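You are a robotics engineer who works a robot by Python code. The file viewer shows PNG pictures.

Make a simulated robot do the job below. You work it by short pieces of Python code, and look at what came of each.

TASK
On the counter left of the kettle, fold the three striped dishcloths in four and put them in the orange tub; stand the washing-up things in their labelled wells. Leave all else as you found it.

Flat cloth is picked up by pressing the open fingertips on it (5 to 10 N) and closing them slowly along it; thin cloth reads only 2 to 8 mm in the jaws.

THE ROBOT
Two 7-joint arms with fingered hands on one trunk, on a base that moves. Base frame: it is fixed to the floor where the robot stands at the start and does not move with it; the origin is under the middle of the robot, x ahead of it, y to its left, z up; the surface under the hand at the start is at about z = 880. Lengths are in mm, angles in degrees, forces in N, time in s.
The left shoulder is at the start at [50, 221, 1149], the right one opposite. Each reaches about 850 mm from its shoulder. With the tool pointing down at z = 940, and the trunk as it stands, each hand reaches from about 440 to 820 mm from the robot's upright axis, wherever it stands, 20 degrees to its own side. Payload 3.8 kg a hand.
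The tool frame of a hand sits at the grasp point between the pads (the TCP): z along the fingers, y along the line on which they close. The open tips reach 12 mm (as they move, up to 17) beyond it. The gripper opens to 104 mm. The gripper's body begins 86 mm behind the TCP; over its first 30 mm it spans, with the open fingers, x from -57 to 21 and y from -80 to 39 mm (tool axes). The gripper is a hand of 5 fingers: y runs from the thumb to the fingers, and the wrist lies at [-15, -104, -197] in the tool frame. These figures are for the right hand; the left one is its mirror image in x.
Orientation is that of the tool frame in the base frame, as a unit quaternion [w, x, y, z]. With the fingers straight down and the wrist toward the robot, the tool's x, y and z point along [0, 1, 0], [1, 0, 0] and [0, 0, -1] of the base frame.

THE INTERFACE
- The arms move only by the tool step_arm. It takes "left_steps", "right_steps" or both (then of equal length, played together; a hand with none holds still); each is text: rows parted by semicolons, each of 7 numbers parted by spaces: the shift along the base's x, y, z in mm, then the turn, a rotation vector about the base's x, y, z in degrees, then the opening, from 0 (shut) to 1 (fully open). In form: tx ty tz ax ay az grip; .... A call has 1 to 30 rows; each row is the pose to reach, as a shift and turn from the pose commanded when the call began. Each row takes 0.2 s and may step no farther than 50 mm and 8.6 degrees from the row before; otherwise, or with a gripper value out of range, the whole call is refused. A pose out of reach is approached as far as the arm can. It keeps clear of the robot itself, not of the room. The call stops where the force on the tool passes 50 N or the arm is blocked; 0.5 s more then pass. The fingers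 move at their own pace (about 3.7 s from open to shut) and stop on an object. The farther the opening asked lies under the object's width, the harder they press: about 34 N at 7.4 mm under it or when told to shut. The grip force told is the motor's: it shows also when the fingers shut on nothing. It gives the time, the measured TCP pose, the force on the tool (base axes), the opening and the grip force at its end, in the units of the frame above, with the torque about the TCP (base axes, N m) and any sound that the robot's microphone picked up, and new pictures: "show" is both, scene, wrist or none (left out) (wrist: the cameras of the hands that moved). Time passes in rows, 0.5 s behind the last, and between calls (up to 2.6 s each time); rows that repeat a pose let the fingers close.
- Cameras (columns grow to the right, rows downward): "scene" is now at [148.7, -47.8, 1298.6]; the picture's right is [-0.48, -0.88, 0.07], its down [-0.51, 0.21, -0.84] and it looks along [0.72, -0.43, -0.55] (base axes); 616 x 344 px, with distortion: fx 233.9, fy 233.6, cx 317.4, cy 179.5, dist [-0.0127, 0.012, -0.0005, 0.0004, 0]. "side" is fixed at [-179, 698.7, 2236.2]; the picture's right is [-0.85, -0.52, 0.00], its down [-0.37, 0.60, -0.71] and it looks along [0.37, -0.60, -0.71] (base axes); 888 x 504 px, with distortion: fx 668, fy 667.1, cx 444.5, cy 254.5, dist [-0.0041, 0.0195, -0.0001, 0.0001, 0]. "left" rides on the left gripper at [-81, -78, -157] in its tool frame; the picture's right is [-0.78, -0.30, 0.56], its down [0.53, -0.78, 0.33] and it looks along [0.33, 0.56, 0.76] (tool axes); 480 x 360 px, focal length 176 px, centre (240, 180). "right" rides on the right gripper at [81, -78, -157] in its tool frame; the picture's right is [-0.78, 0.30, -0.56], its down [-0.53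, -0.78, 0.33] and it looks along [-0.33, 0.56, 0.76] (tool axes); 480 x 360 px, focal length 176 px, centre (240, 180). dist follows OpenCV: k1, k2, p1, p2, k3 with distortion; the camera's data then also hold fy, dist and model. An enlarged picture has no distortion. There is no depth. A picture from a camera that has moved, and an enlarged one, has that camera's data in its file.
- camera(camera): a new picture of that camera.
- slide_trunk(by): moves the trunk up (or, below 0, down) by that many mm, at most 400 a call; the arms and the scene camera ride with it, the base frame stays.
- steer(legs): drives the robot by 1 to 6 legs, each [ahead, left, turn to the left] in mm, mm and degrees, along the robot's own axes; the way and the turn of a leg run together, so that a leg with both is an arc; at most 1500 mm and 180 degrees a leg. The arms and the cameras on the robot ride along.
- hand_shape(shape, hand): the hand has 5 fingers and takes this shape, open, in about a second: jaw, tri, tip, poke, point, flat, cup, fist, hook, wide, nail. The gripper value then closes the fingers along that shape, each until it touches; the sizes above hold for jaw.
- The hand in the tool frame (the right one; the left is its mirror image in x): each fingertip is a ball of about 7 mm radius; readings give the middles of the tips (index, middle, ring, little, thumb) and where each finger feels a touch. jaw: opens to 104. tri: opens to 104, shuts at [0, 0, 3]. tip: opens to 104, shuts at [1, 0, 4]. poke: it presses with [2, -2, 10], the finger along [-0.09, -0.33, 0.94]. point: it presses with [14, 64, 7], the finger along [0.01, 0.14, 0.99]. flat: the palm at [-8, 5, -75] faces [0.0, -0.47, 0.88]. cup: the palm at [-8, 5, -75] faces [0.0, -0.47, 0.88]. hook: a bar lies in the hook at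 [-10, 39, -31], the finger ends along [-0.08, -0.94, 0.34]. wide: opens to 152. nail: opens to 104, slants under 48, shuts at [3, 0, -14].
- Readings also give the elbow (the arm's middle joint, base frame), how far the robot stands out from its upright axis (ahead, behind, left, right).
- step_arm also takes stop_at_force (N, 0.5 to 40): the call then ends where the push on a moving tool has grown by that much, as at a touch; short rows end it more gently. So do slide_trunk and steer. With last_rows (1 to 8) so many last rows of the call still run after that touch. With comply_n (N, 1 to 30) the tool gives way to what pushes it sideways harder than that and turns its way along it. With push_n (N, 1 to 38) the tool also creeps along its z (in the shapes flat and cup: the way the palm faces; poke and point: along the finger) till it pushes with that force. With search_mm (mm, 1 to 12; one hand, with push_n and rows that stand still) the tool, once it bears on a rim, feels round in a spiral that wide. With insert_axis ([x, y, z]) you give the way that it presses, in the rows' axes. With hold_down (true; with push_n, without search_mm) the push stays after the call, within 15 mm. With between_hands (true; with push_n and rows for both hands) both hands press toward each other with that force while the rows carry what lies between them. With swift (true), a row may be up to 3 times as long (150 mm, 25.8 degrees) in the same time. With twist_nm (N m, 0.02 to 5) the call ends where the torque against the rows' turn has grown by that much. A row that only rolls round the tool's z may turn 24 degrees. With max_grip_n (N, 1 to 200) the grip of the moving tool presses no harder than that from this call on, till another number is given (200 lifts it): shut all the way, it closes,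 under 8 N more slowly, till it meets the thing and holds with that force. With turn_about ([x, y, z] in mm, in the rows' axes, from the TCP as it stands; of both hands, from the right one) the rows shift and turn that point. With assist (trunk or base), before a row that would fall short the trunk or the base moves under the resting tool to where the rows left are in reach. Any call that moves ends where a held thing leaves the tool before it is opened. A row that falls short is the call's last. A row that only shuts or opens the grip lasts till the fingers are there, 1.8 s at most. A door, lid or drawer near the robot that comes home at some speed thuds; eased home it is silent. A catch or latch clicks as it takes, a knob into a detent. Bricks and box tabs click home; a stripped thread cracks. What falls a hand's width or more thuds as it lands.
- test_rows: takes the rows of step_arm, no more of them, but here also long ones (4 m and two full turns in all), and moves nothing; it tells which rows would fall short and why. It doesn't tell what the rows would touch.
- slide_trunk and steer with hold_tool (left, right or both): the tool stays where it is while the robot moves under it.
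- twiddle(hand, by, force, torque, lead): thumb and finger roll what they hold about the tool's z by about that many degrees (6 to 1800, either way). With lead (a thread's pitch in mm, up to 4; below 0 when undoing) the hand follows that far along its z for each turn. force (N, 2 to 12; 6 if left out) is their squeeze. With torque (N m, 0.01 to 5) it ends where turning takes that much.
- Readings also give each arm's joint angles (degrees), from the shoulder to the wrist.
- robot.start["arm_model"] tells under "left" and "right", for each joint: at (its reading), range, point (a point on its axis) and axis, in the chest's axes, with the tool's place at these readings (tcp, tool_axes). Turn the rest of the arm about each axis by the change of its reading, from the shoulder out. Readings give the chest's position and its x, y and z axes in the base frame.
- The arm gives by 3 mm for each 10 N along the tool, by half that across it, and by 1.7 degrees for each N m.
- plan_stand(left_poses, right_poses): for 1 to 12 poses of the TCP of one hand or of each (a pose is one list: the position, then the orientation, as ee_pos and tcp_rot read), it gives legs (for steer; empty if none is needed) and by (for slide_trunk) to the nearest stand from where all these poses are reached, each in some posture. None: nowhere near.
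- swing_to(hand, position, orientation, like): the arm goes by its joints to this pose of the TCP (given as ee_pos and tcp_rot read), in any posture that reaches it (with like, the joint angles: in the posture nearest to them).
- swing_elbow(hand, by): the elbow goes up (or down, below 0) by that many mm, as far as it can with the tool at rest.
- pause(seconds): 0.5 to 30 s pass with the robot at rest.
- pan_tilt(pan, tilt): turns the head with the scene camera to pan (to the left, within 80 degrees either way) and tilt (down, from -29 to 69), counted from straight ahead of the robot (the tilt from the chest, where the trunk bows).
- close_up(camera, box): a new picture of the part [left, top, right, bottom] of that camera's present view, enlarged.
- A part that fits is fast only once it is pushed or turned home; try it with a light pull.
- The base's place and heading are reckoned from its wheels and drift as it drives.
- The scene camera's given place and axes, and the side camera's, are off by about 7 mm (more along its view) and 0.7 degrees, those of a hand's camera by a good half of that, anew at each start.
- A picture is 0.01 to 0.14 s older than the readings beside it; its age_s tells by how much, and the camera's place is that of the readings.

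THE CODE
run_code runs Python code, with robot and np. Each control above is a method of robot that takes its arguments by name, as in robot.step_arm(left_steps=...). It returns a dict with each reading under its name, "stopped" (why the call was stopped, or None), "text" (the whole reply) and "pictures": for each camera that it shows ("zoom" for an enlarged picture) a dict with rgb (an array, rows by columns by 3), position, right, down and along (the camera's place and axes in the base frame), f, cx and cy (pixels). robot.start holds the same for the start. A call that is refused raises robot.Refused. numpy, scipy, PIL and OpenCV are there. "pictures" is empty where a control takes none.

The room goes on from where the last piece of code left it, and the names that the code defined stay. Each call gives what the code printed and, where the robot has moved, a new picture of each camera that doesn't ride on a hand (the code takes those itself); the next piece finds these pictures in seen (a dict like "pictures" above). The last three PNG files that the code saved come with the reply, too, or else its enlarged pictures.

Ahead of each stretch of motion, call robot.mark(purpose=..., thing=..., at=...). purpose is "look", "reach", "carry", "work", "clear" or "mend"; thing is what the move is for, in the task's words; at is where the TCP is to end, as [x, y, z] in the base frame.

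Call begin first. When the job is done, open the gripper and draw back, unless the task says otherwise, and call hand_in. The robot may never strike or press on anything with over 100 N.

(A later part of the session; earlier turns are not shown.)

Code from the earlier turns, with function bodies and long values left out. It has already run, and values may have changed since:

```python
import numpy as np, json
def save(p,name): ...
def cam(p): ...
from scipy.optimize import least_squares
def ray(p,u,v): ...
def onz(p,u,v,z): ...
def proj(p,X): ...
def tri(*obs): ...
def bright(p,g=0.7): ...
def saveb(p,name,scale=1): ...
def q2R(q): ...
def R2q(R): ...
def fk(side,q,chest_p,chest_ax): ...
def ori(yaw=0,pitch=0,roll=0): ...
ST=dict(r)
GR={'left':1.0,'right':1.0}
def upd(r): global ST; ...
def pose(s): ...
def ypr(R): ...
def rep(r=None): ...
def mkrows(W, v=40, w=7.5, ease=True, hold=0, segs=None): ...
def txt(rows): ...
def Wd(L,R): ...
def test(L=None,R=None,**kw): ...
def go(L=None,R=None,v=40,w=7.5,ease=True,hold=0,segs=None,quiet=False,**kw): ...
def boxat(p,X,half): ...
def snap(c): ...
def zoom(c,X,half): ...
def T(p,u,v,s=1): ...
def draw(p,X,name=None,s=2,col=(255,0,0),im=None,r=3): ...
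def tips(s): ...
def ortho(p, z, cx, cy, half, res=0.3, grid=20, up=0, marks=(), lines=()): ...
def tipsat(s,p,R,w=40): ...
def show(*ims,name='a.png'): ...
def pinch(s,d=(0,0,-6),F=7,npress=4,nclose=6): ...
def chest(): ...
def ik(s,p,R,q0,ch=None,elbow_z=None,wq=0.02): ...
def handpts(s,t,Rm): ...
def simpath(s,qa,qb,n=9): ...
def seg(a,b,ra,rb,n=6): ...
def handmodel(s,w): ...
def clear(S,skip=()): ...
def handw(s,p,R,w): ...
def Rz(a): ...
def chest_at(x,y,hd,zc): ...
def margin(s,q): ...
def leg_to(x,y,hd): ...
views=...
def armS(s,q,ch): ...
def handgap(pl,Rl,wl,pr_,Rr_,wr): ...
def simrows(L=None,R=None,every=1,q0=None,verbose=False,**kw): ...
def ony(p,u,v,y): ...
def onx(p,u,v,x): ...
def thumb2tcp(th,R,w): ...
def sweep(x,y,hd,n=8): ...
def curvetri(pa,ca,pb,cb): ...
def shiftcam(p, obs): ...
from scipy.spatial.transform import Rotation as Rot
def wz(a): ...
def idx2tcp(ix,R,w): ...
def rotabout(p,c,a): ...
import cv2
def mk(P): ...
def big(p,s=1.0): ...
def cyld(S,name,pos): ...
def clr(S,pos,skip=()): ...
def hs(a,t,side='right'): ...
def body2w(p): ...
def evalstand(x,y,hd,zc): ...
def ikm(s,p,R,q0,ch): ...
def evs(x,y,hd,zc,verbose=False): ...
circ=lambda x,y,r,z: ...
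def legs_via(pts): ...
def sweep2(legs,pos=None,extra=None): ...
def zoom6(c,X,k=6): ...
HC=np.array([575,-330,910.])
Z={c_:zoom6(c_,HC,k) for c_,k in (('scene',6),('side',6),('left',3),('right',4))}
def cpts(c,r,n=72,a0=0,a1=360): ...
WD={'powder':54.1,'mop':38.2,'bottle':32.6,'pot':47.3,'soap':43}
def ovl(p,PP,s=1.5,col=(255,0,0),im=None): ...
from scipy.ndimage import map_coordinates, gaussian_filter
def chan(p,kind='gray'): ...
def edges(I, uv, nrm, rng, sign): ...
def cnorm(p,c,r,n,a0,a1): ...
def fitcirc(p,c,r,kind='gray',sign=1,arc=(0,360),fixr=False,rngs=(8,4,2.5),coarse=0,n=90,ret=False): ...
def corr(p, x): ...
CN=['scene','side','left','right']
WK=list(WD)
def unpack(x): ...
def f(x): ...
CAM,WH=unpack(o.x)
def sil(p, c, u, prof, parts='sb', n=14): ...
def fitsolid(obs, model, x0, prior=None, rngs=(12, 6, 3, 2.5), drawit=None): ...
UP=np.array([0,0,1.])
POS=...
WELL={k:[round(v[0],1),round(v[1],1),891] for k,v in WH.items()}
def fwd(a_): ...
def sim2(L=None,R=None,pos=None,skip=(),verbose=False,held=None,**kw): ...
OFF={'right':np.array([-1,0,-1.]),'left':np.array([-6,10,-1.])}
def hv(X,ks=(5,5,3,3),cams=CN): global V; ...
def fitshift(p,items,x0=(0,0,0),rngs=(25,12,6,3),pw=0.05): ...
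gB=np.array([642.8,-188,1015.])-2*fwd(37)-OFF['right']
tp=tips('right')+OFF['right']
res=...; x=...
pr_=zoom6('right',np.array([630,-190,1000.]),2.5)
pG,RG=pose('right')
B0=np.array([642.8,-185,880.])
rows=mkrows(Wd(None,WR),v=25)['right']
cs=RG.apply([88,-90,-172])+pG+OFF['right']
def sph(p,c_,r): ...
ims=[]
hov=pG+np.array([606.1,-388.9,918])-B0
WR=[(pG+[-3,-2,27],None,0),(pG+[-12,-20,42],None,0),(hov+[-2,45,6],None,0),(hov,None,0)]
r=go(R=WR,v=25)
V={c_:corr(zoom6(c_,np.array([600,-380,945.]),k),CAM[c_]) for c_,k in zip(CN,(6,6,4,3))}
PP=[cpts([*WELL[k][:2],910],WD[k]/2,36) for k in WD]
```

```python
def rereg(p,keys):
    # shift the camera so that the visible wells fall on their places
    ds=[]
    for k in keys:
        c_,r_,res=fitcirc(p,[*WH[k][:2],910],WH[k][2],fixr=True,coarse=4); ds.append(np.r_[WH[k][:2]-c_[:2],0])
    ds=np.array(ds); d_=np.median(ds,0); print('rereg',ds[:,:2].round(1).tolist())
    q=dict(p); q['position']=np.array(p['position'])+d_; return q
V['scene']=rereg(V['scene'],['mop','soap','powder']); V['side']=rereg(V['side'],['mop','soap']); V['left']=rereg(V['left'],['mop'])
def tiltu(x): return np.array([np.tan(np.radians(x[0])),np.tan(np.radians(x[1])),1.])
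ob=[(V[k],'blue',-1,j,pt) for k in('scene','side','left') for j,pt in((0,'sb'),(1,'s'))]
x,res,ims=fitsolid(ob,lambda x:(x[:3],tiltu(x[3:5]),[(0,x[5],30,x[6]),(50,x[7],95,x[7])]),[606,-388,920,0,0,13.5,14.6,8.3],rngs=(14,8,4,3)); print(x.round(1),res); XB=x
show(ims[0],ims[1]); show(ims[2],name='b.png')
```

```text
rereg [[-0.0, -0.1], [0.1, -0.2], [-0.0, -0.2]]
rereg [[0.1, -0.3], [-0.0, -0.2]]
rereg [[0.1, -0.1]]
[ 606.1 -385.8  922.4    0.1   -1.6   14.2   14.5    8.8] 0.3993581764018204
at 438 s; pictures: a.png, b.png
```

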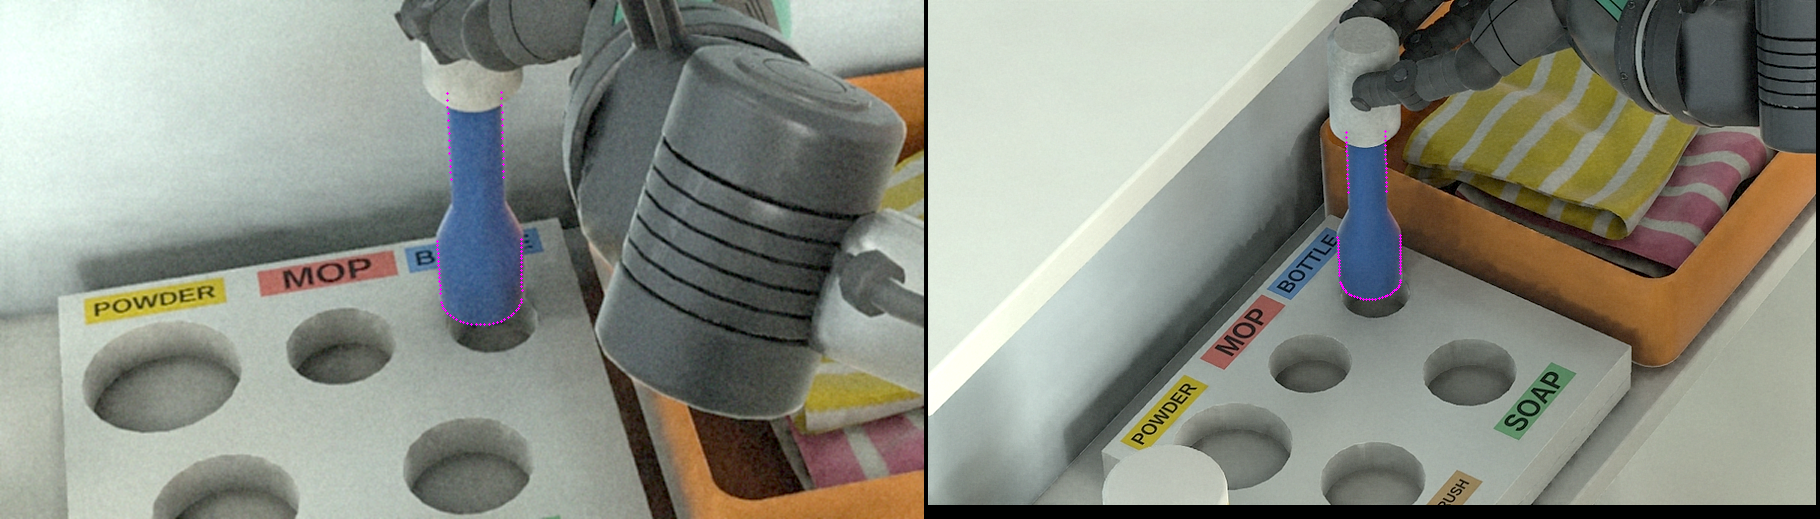

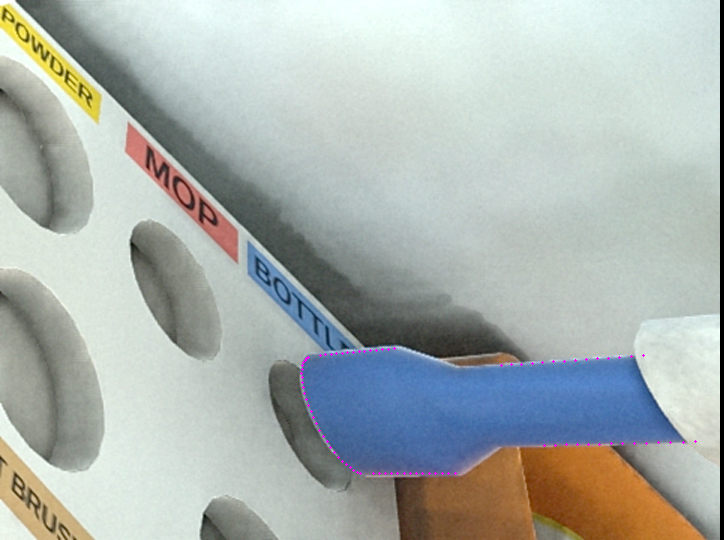

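```python
def depth(p,k):
    best=[]
    I=gaussian_filter(chan(p),1.2)
    for z in np.arange(882,898,0.5):
        uv,nr=sil(p,np.array([*WH[k][:2],z-10]),UP,(0,WH[k][2],10,WH[k][2]),'t'); m=slice(7,21)
        best.append((map_coordinates(I,[uv[m,1]-.5,uv[m,0]-.5],order=1).mean(),z))
    return min(best)[1]
print([(cn,k,depth(corr(Z[cn],CAM[cn]),k)) for cn in('scene','side') for k in WK])
def insert_rows(s,foot,tilt,k,zend,gain=1.0):
    # rows that right the thing, centre it within the first 5 mm and then go straight down
    p,R=pose(s); u=tiltu(tilt); u/=np.linalg.norm(u); rv=np.cross(u,UP)*gain; Rr=Rot.from_rotvec(rv)
    arm=np.array(foot)-(p+OFF[s]); sh=np.r_[WH[k][:2],foot[2]]-(p+OFF[s]+Rr.apply(arm))
    tot=foot[2]-zend; dz=[0.25*(foot[2]-912),0.7*(foot[2]-912)]
    while dz[-1]<tot-0.01: dz.append(min(tot,dz[-1]+(5 if tot-dz[-1]>9 else 3)))
    rows=[np.r_[sh*(0.8 if i==0 else 1)-[0,0,d_],np.degrees(rv)*(0.8 if i==0 else 1),GR[s]] for i,d_ in enumerate(dz)]
    return np.array(rows)
rows=insert_rows('right',XB[:3],XB[3:5],'bottle',889.5); print(rows.round(1))
r=robot.step_arm(right_steps=txt(rows),stop_at_force=3); rep(r)
V={c_:corr(zoom6(c_,np.array([600,-380,945.]),k),CAM[c_]) for c_,k in zip(CN[:3],(6,6,4))}
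show(ovl(V['scene'],[]),ovl(V['side'],[],1)); show(ovl(V['left'],[]),name='b.png')
```

```text
[('scene', 'powder', np.float64(891.5)), ('scene', 'mop', np.float64(891.0)), ('scene', 'bottle', np.float64(891.0)), ('scene', 'pot', np.float64(891.5)), ('scene', 'soap', np.float64(891.0)), ('side', 'powder', np.float64(892.0)), ('side', 'mop', np.float64(891.5)), ('side', 'bottle', np.float64(891.5)), ('side', 'pot', np.float64(892.0)), ('side', 'soap', np.float64(891.5))]
[[ -0.1   0.4  -2.5  -1.3  -0.1   0.    0. ]
 [ -0.2   0.5  -7.2  -1.6  -0.1   0.    0. ]
 [ -0.2   0.5 -12.2  -1.6  -0.1   0.    0. ]
 [ -0.2   0.5 -17.2  -1.6  -0.1   0.    0. ]
 [ -0.2   0.5 -22.2  -1.6  -0.1   0.    0. ]
 [ -0.2   0.5 -27.2  -1.6  -0.1   0.    0. ]
 [ -0.2   0.5 -30.2  -1.6  -0.1   0.    0. ]
 [ -0.2   0.5 -32.8  -1.6  -0.1   0.    0. ]]
STOPPED: stopped in row 8 (right hand): the force on the tool changed by as much as was asked; the commanded pose now lies on the row's line, as far along as the tool got
  | right_touch: [[5.8, 13.7, 4.7], [-10.9, 12.9, 5.3], -, -, [0.9, -18.2, 3.5]]
  | right joints allow a turn about the tool's z of: [160.0, -80.0]
  | stopped in row 8 (right hand): the force on the tool changed by as much as was asked; the commanded pose now lies on the row's line, as far along as the tool got
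L [ 436.6  -36.8 1061.7] ypr [ 43.2 -15.6 -65.4] F [0.6, -0.8, 0.2] w 56.6 gf 0.0 elb [-82.0, 70.0, 1061.1] q [-22, 30, 2, 135, -8, -46, 113]
R [ 609.9 -393.8 1030.5] ypr [-31.8  -0.3  64.3] F [1.1, 0.9, 2.4] w 23.4 gf 9.7 elb [164.1, -648.0, 1103.0] q [38, 31, -55, 94, -16, -56, 143]
t 440.7 base [-23.5, -299.1, 0.1] trunk [-374.0, 82.0] chest [-48.4, -298.9, 1303.8]
at 441 s; pictures: scene, side, a.png, b.png
```

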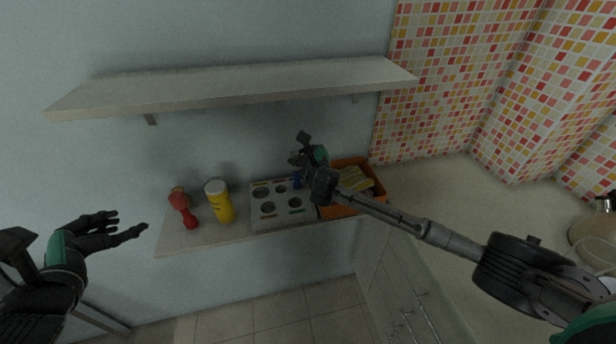

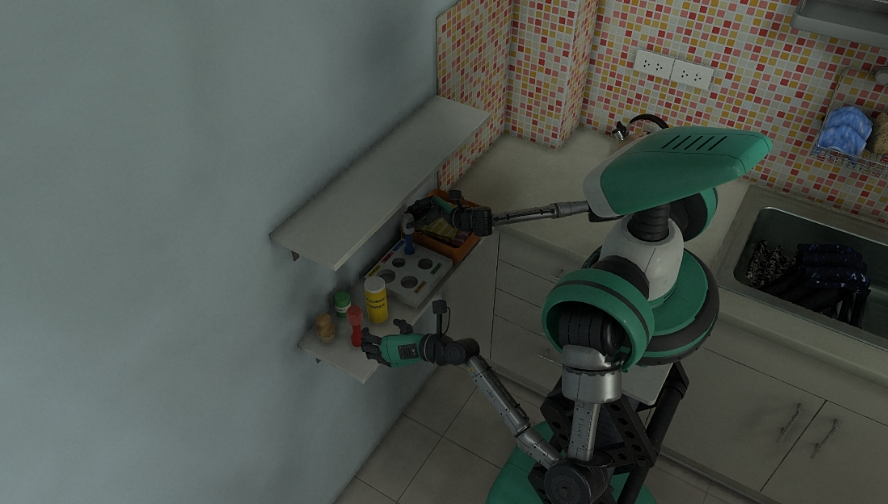

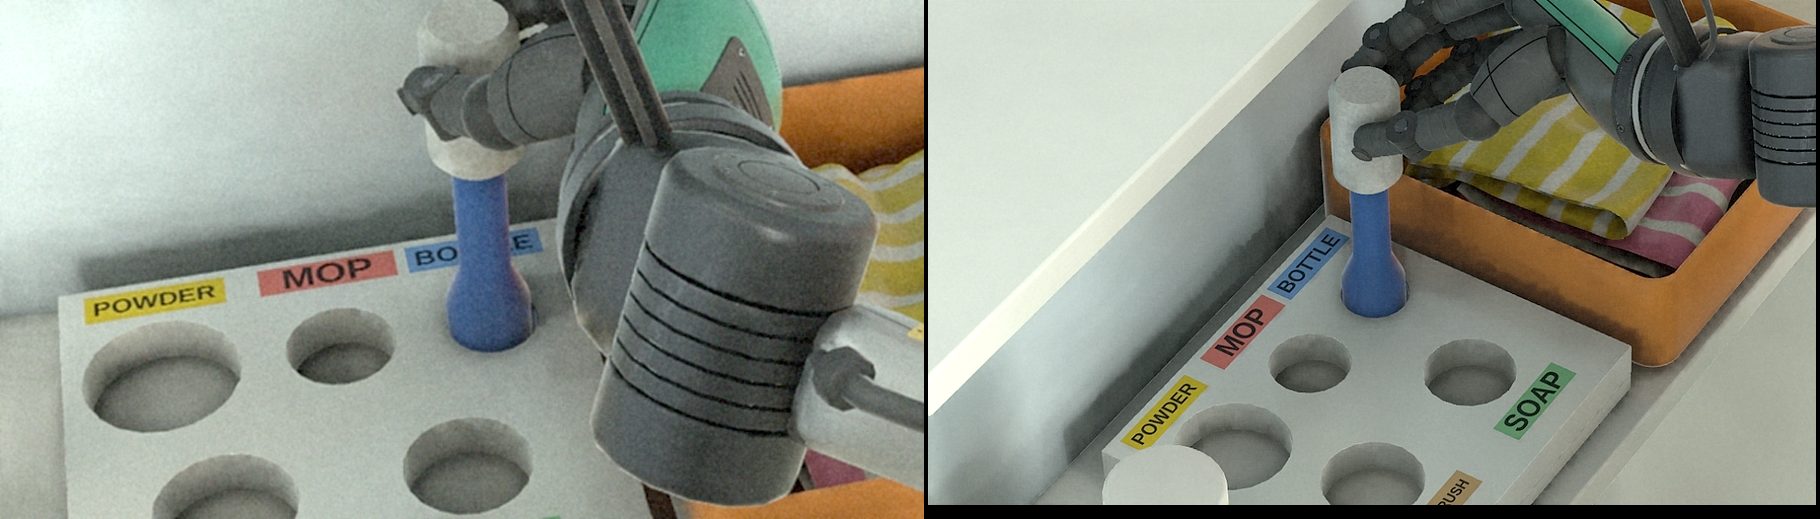

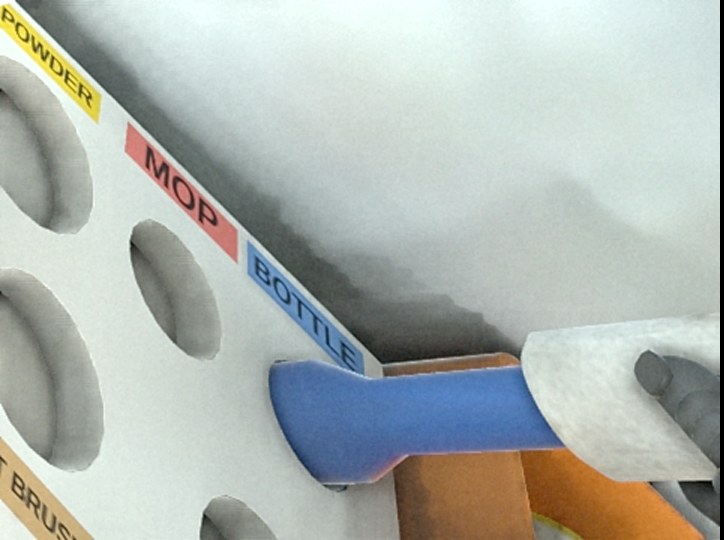

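```python
POS['bottle']=[605.5,-388,891]
def hclr(s,pH,R,w,skip):
    return clr(handw(s,pH,R,w),POS,skip)
print('mop put')
for a_ in(-45,-55,-62,-70,-78):
    for t_ in(25,32):
        R=hs(a_,t_,'left'); g=np.array([*WH['mop'][:2],891+111.])-2*fwd(a_)
        q,e=ikm('left',g-OFF['left'],R,np.array([10,10,-15,90,-20,-40,100.]),chest())
        print(a_,t_,hclr('left',g,R,37,('mop',)),'| open',hclr('left',g,R,52,('mop',))[0],'| up',hclr('left',g+[0,0,35],R,37,('mop',))[0],round(e),round(margin('left',q)))
print('mop pick')
for a_ in(-32,-40,-50):
    R=hs(a_,25,'left'); g=np.array([548.9,-70.9,991.])-2*fwd(a_); print(a_,hclr('left',g,R,56,('mop',)))
```

```text
mop put
-45 25 [('bottle', (15, 36)), ('powder', (40, 57)), ('wall', (48, 0))] | open ('bottle', (13, 36)) | up ('bottle', (15, 36)) 0 29
-45 32 [('bottle', (15, 36)), ('powder', (41, 57)), ('wall', (48, 0))] | open ('bottle', (13, 36)) | up ('bottle', (15, 36)) 0 29
-55 25 [('bottle', (19, 36)), ('powder', (33, 57)), ('wall', (46, 0))] | open ('bottle', (19, 36)) | up ('bottle', (19, 36)) 0 30
-55 32 [('bottle', (19, 36)), ('powder', (34, 57)), ('wall', (46, 0))] | open ('bottle', (19, 36)) | up ('bottle', (19, 36)) 0 30
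-62 25 [('bottle', (22, 36)), ('powder', (26, 58)), ('wall', (44, 0))] | open ('bottle', (23, 36)) | up ('bottle', (22, 36)) 0 30
-62 32 [('bottle', (22, 36)), ('powder', (30, 58)), ('wall', (44, 3))] | open ('bottle', (23, 36)) | up ('ushelf', (22, 65)) 0 30
-70 25 [('powder', (16, 59)), ('bottle', (26, 36)), ('wall', (40, 3))] | open ('powder', (16, 59)) | up ('bottle', (26, 36)) 0 35
-70 32 [('powder', (25, 59)), ('bottle', (26, 36)), ('wall', (39, 3))] | open ('powder', (25, 59)) | up ('ushelf', (18, 65)) 0 31
-78 25 [('powder', (7, 60)), ('bottle', (29, 36)), ('wall', (35, 3))] | open ('powder', (7, 60)) | up ('ushelf', (29, 65)) 0 34
-78 32 [('powder', (21, 59)), ('bottle', (30, 36)), ('wall', (35, 3))] | open ('powder', (21, 59)) | up ('ushelf', (15, 65)) 0 31
mop pick
-32 [('powder', (37, 36)), ('pot', (42, 9)), ('lshelf', (70, 27))]
-40 [('pot', (38, 9)), ('powder', (41, 36)), ('lshelf', (70, 27))]
-50 [('pot', (34, 9)), ('powder', (47, 36)), ('lshelf', (70, 27))]
at 441 s; pictures: none, as the robot has not moved
```

```python
p,R=pose('right'); park=np.array([428,-600,1068.]); RP=hs(33,26)
WR=[(p-28*fwd(37)+[0,0,8],R,0.5),(p-75*fwd(37)+[0,0,24],R,0.5),(park,RP,0.5)]
GR['right']=0.5
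sim2(R=WR,skip=(),v=35); ok=test(R=WR,v=35)
if ok:
    robot.mark(purpose='clear',thing='bottle brush',at=park.tolist())
    r=robot.step_arm(right_steps='0 0 0 0 0 0 0.5'); rep(r)
    if ST['right_gripper_width']>44:
        r=go(R=WR,v=35)
views(np.array([590,-230,920.]),hs=300,hd=300)
```

```text
right 10 rows arm [('ushelf', (132, 0)), ('tubF', (148, 0))] hand [('bottle', (8, 0, 36)), ('tubL', (47, 0, 27)), ('wall', (52, 0, 0)), ('ushelf', (58, 0, 65))] mrg 9 q [-34.  58.  10. 135.  -9. -44. 142.]
 hands gap (307, 0)
10 rows: every row is in reach
  | left_mean force: [0.56, -0.77, 0.14]
  | right_mean force: [0.94, 0.7, 1.89]
  | right joints allow a turn about the tool's z of: [160.0, -80.0]
L [ 436.6  -36.9 1061.7] ypr [ 43.2 -15.6 -65.4] F [0.6, -0.8, 0.1] w 56.6 gf 0.0 elb [-82.0, 70.0, 1061.1] q [-22, 30, 2, 135, -8, -46, 113]
R [ 609.8 -393.7 1030.1] ypr [-31.8  -0.3  64.3] F [0.9, 0.7, 1.4] w 49.9 gf 0.1 elb [164.1, -648.0, 1103.0] q [38, 31, -55, 94, -16, -56, 143]
t 442.2 base [-23.6, -299.1, 0.1] trunk [-374.0, 82.0] chest [-48.4, -298.9, 1303.8]
  | right joints allow a turn about the tool's z of: [110.0, -40.0]
L [ 436.5  -36.9 1061.6] ypr [ 43.2 -15.6 -65.4] F [0.8, -0.7, 0.0] w 56.6 gf 0.0 elb [-82.9, 70.0, 1061.0] q [-22, 30, 2, 135, -8, -46, 113]
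R [ 427.2 -600.1 1067.6] ypr [-35.2  -1.1  65.8] F [0.7, 0.5, 1.2] w 49.9 gf 0.0 elb [-30.1, -806.9, 1244.0] q [-45, 77, 14, 135, -17, -47, 167]
t 445.4 base [-23.6, -299.2, 0.1] trunk [-374.0, 82.0] chest [-48.7, -299.2, 1304.8]
at 445 s; pictures: scene, side, a.png, b.png
```

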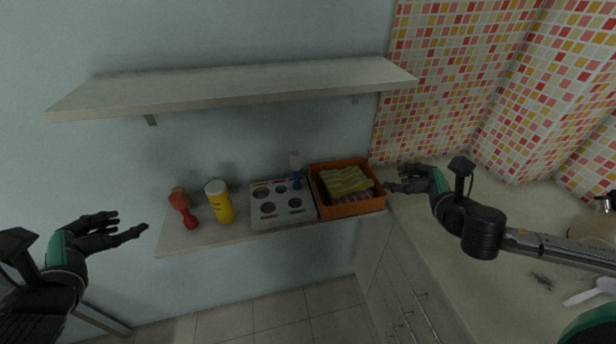

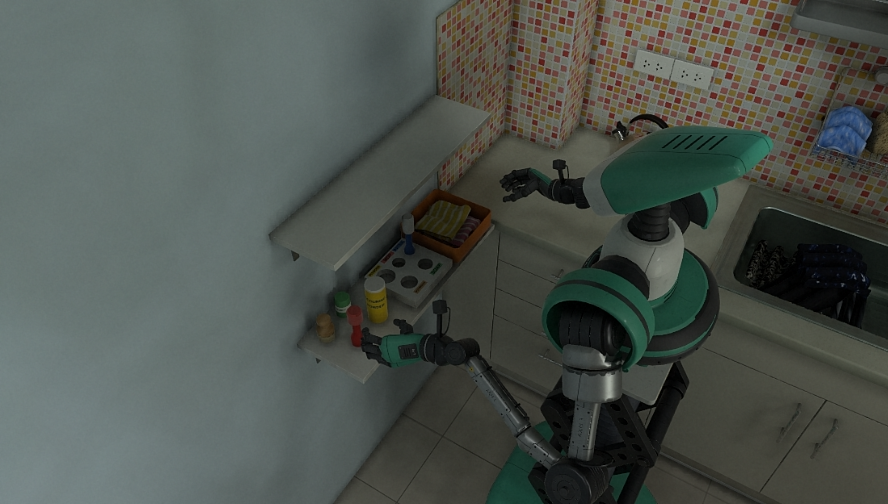

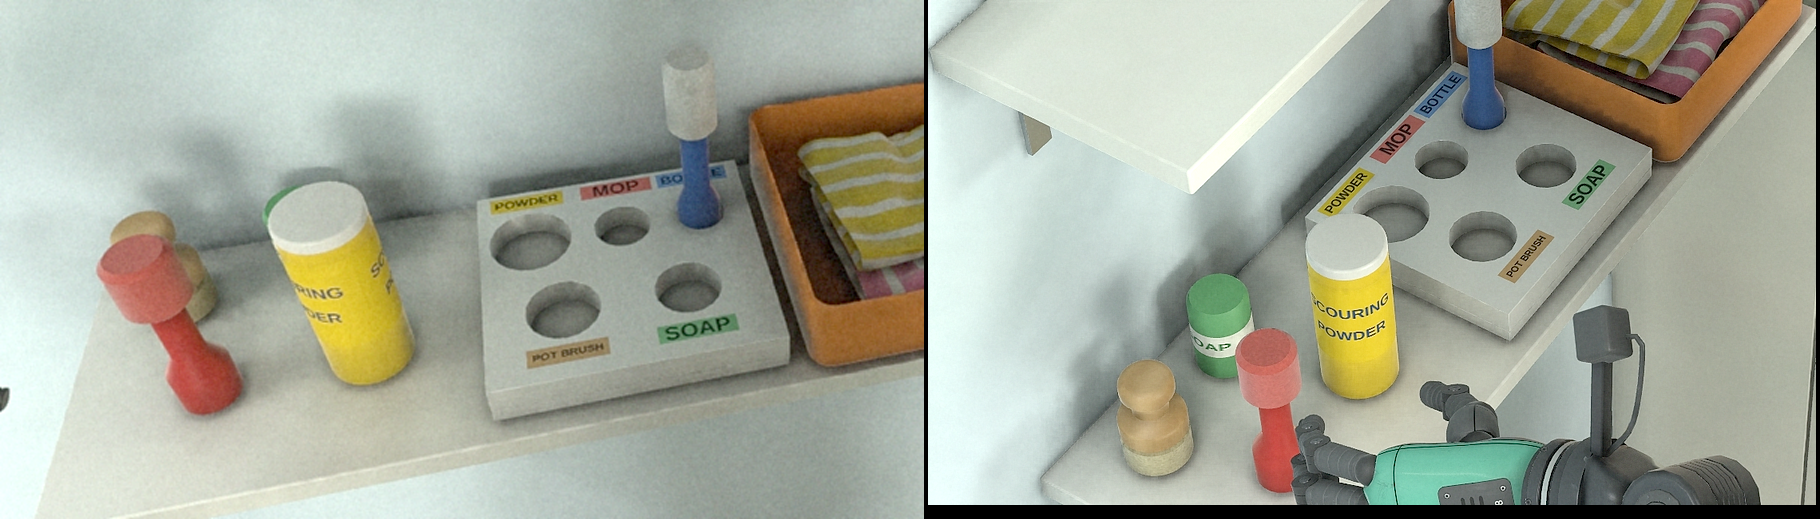

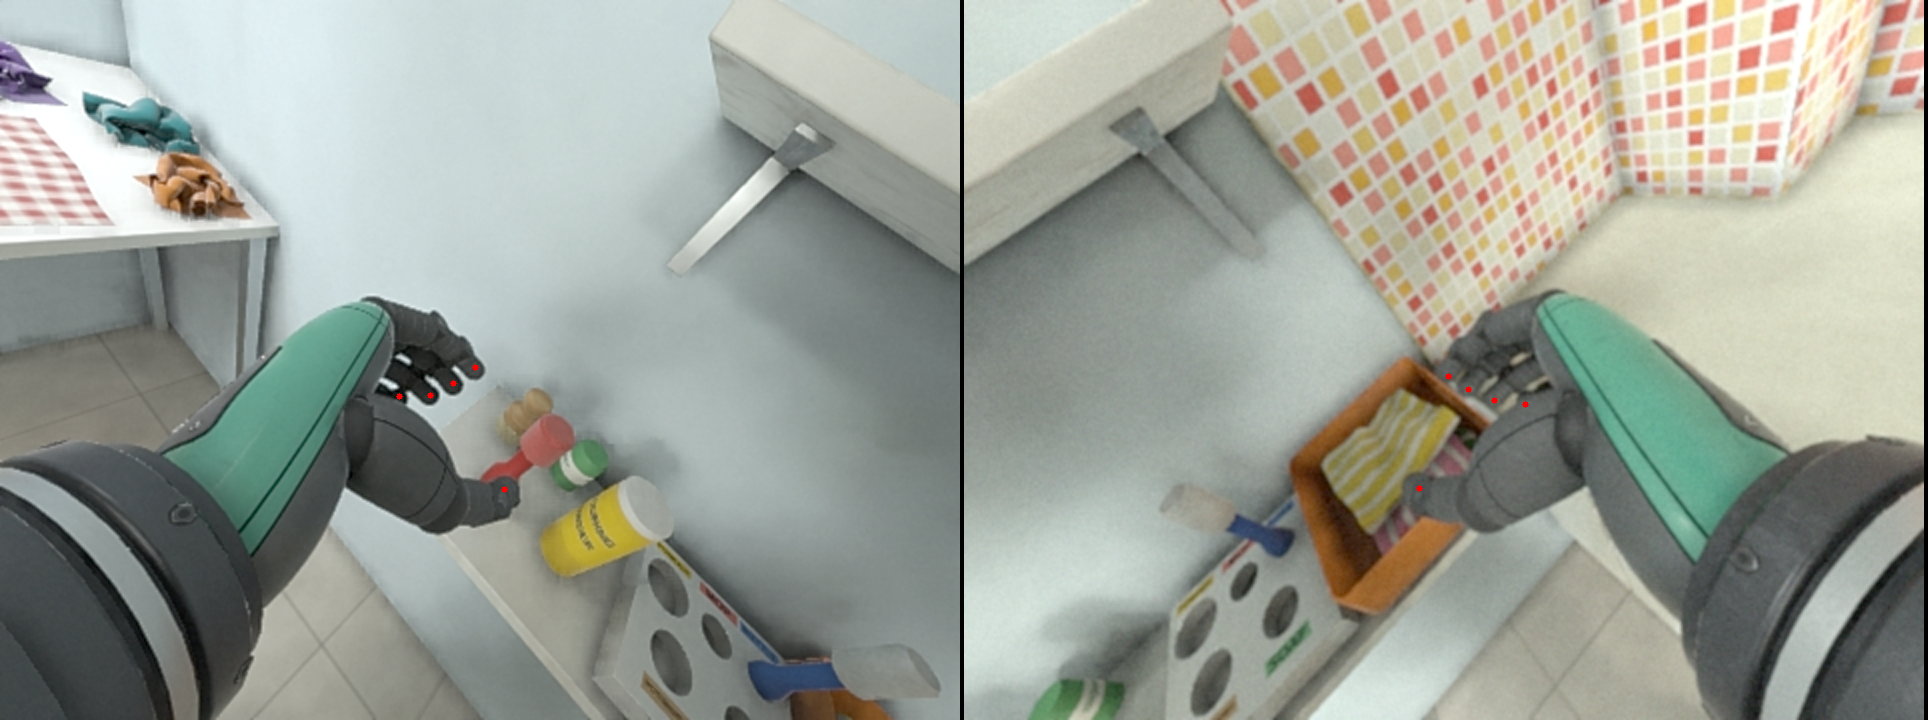

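```python
def register(cn,keys,k=3,X=None,coarse=9):
    p=zoom6(cn,HC if X is None else X,k); EE={}
    for kk in keys:
        c_,r_,res,E=fitcirc(p,[*WH[kk][:2],910],WH[kk][2],coarse=coarse,ret=True); EE[kk]=E; print(' ',kk,(c_[:2]-WH[kk][:2]).round(1),round(2*r_,1),round(res,2))
    def f(x):
        q=corr(p,x); return np.concatenate([wt*((proj(q,cpts([*WH[kk][:2],910],WH[kk][2],90))-E)*nr).sum(1) for kk,(E,nr,wt) in EE.items()]+[x[:3]/10,x[3:]/0.5])
    o=least_squares(f,np.zeros(6),loss='soft_l1',f_scale=0.4); print(cn,o.x.round(2)); return o.x,corr(p,o.x)
CAM['right'],pr_=register('right',['powder','mop','pot','soap'],k=3.5,X=np.array([575,-320,910.]))
V={c_:corr(zoom6(c_,np.array([460,-40,1050.]),k),CAM[c_]) for c_,k in (('scene',4),('side',6))}
tp=tips('left')+OFF['left']
show(draw(V['scene'],tp,s=1.5),draw(V['side'],tp,s=1)); show(ovl(pr_,PP),name='b.png')
```

```text
powder [8.6 2.1] 50.8 1.06
  mop [16.1  1. ] 38.7 0.11
  pot [14.5  2.4] 48.3 0.15
  soap [13.4 -0.3] 44.0 0.15
right [-8.1  5.  -7.  -0.5  0.2  0.1]
at 445 s; pictures: a.png, b.png
```

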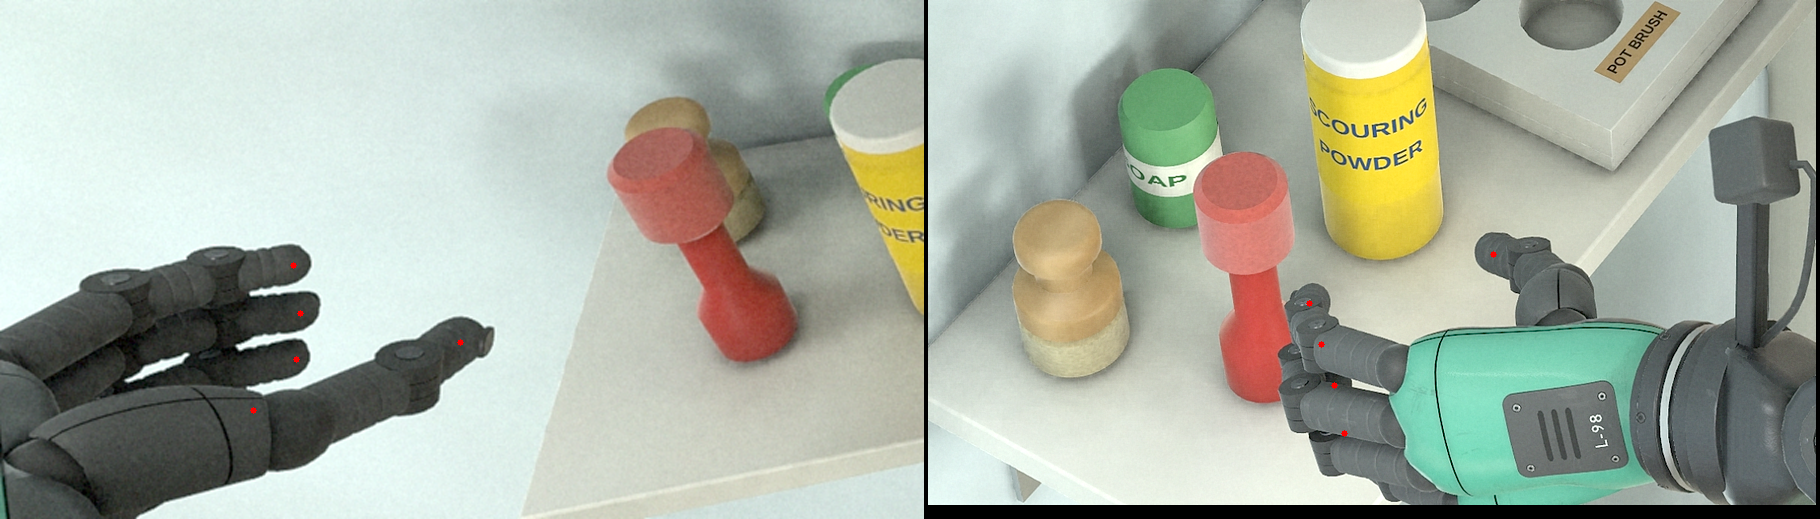

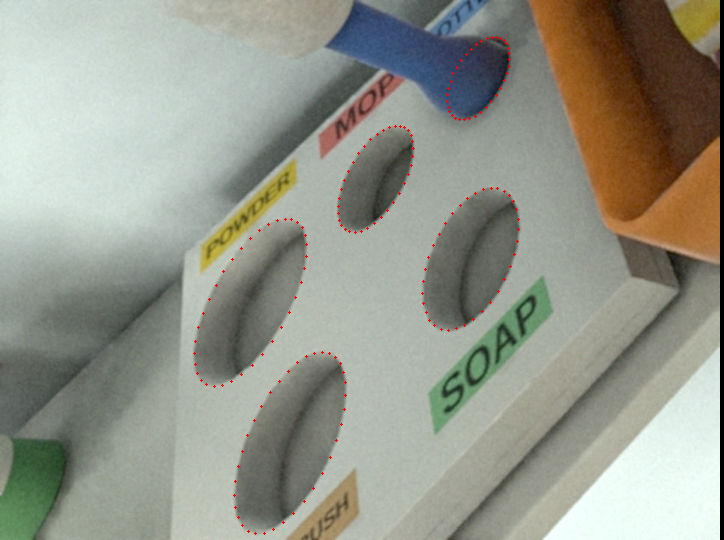

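```python
OFF['left']=np.array([-6,9.5,0.])
aM=-38; RM=hs(aM,25,'left'); gM=np.array([548.9,-70.9,991.])-2*fwd(aM)-OFF['left']
WL=[(gM-58*fwd(aM)+[0,0,26],RM,0.56),(gM-22*fwd(aM)+[0,0,5],RM,0.56),(gM,RM,0.54)]
print(GR); sim2(L=WL,skip=(),v=28); ok=test(L=WL,v=28)
robot.mark(purpose='reach',thing='mop',at=gM.round().tolist())
r=go(L=WL,v=28)
V={c_:corr(zoom6(c_,np.array([540,-70,970.]),k),CAM[c_]) for c_,k in (('scene',5),('side',6),('right',4))}
pl_=zoom6('left',np.array([550,-80,975.]),2.2)
tp=tips('left')+OFF['left']
show(draw(V['scene'],tp,s=1.5),draw(V['side'],tp,s=1)); show(draw(pl_,tips('left'),s=2),draw(V['right'],tp,s=2),name='b.png')
```

```text
{'left': 0.5600000000000002, 'right': 0.5}
left 7 rows arm [('mop', (152, 6)), ('lshelf', (176, 6))] hand [('mop', (9, 6, 36)), ('pot', (39, 6, 9)), ('powder', (40, 6, 36)), ('lshelf', (95, 3, 27))] mrg 12 q [  2.  25. -13. 104.  -8. -34. 109.]
 hands gap (332, 0)
7 rows: every row is in reach
  | left joints allow a turn about the tool's z of: [320.0, -160.0]
L [553.7 -79.9 991.5] ypr [ 37.1 -15.5 -65.5] F [0.6, -0.6, 0.0] w 56.6 gf 0.1 elb [26.0, 37.2, 1035.8] q [2, 24, -12, 104, -9, -34, 109]
R [ 427.2 -599.9 1067.8] ypr [-35.3  -1.1  65.8] F [0.8, 0.5, 1.4] w 49.9 gf 0.0 elb [-29.0, -806.9, 1244.1] q [-45, 78, 14, 135, -17, -47, 167]
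t 447.3 base [-23.6, -299.1, 0.1] trunk [-374.0, 82.0] chest [-48.8, -299.1, 1304.6]
at 447 s; pictures: scene, side, a.png, b.png
```

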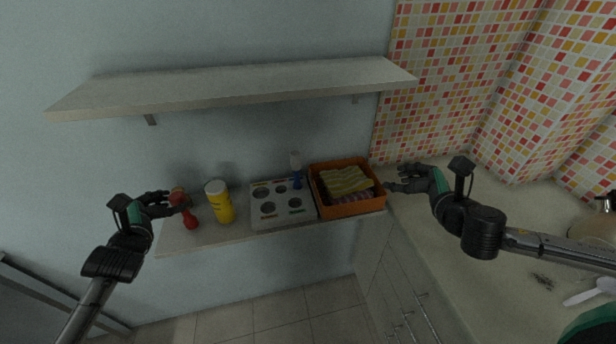

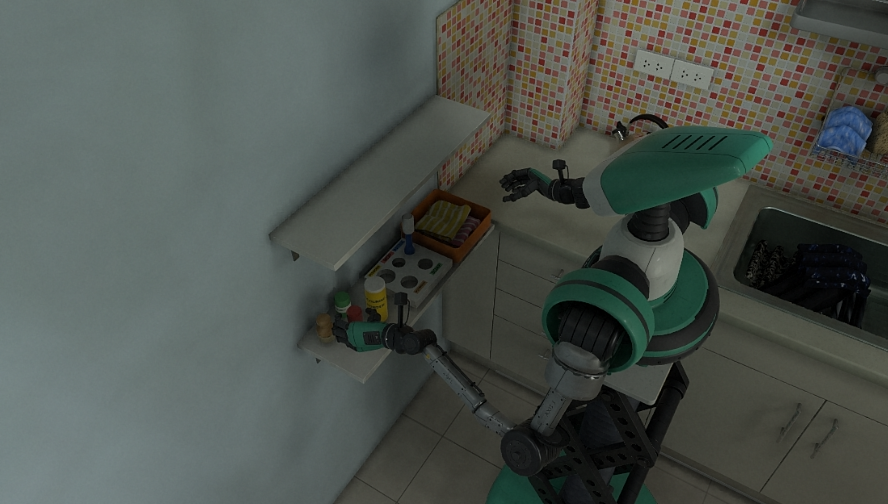

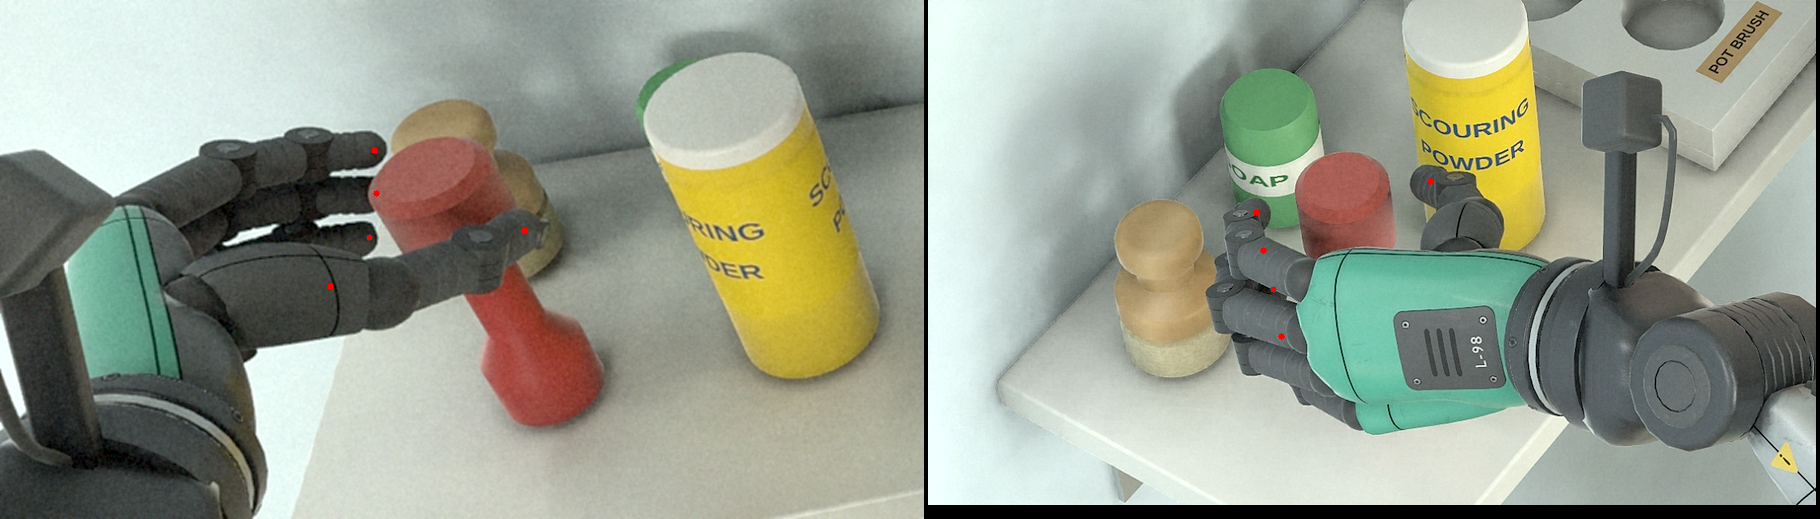

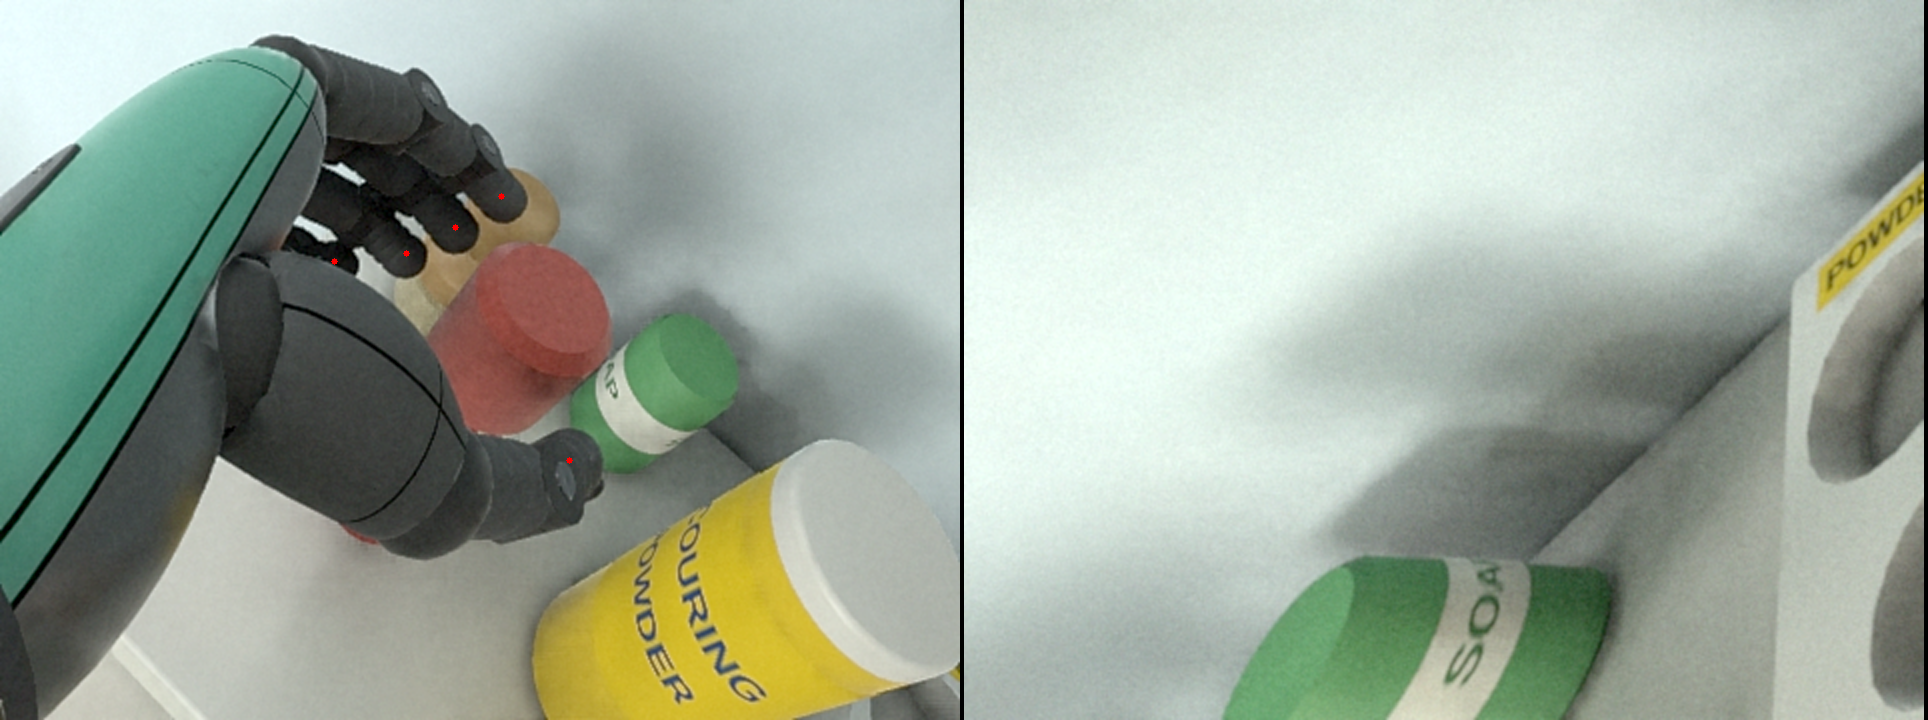

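```python
x,res,im=fitshift(pl_,[('yellow',1,POS['powder'],(3,25.9,119.8,25.9),'f'),('yellow',-1,POS['powder'],(3,25.9,119.8,25.9),'b'),('green',-1,POS['soap'],(3,19.9,63.6,18.7),'t'),('red',-1,POS['mop'],(89,18.7,121,18.7),'st')],x0=OFF['left'],rngs=(12,6,3))
print(x.round(1),res)
p,R=pose('left'); print('head in tool frame',R.inv().apply(np.array([548.9,-70.9,p[2]+x[2]])-x-p).round(1))
print(tri(T(V['scene'],368,149,1.5),T(V['side'],1255-928,213))[0]-tips('left')[0])
show(im)
```

```text
[-8.8 12.8  3.3] 0.3090337299747639
head in tool frame [-2.3 -0.6  5. ]
[-6.6 10.8  1.5]
at 447 s; pictures: a.png
```

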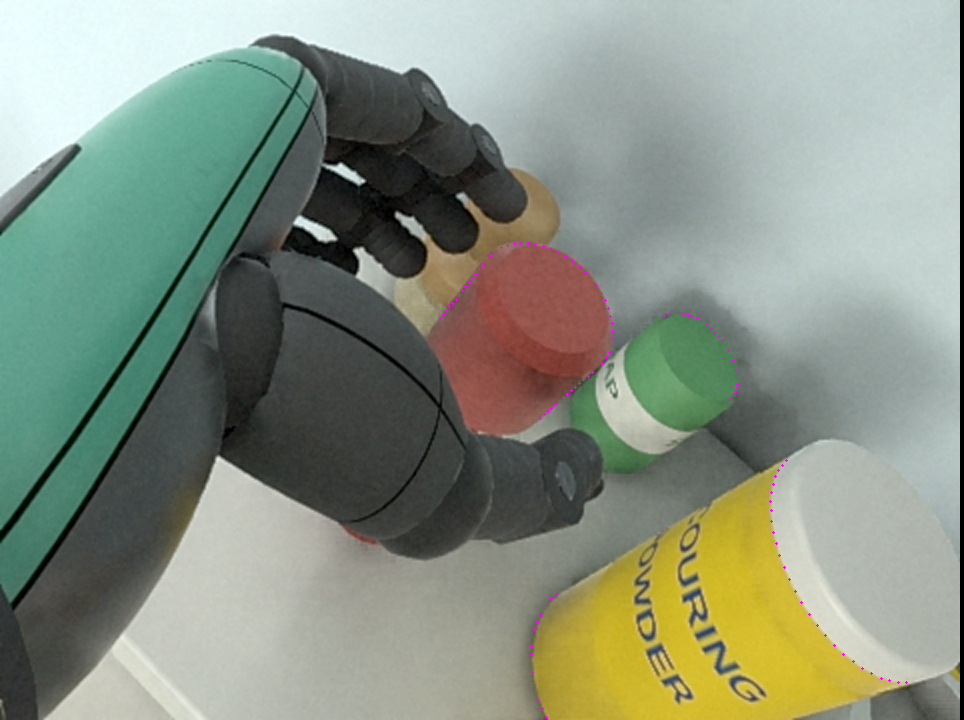

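```python
OFF['left']=np.array([-7.4,11.5,2.0])
sh=2.2*fwd(aM)+[0,0,-1.5]
r=robot.step_arm(left_steps=txt(np.array([[*sh,0,0,0,0.45],[*sh,0,0,0,0]])),max_grip_n=10); GR['left']=0.0; rep(r); print(ST['left_fingertips'])
V={c_:corr(zoom6(c_,np.array([540,-70,945.]),k),CAM[c_]) for c_,k in (('scene',5),('side',6))}
x,res,ims=fitsolid([(V['scene'],'red',-1,0,'sb')],lambda x:(np.r_[x[:2],882.4],UP,[(0,17.2,25,17.6)]),[548.9,-70.9],rngs=(10,5,3)); print(x.round(1),res); B0=np.r_[x,880]
show(ims[0],ovl(V['side'],[],1))
```

```text
| left_touch: [[-5.3, 19.5, 3.2], [9.4, 19.1, 5.0], [23.4, 14.9, 1.2], -, [0.1, -18.2, 3.2]]
  | left joints allow a turn about the tool's z of: [320.0, -160.0]
L [554.8 -80.  989.5] ypr [ 37.  -15.6 -65.6] F [0.6, -0.7, 0.2] w 33.3 gf 10.4 elb [26.9, 35.1, 1035.8] q [2, 24, -12, 104, -9, -34, 109]
R [ 427.2 -599.9 1067.7] ypr [-35.3  -1.1  65.8] F [0.6, 0.3, 1.6] w 49.9 gf 0.0 elb [-30.1, -807.1, 1244.0] q [-45, 77, 14, 135, -17, -47, 167]
t 449.2 base [-23.6, -299.1, 0.1] trunk [-374.0, 82.0] chest [-48.8, -299.2, 1304.6]
[[-6.0, 24.0, 4.1], [11.2, 23.7, 4.2], [28.0, 18.8, -0.5], [42.3, 20.9, -12.7], [-0.5, -24.1, 3.3]]
[548.8 -70.4] 0.0997930108780202
at 449 s; pictures: scene, side, a.png
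```

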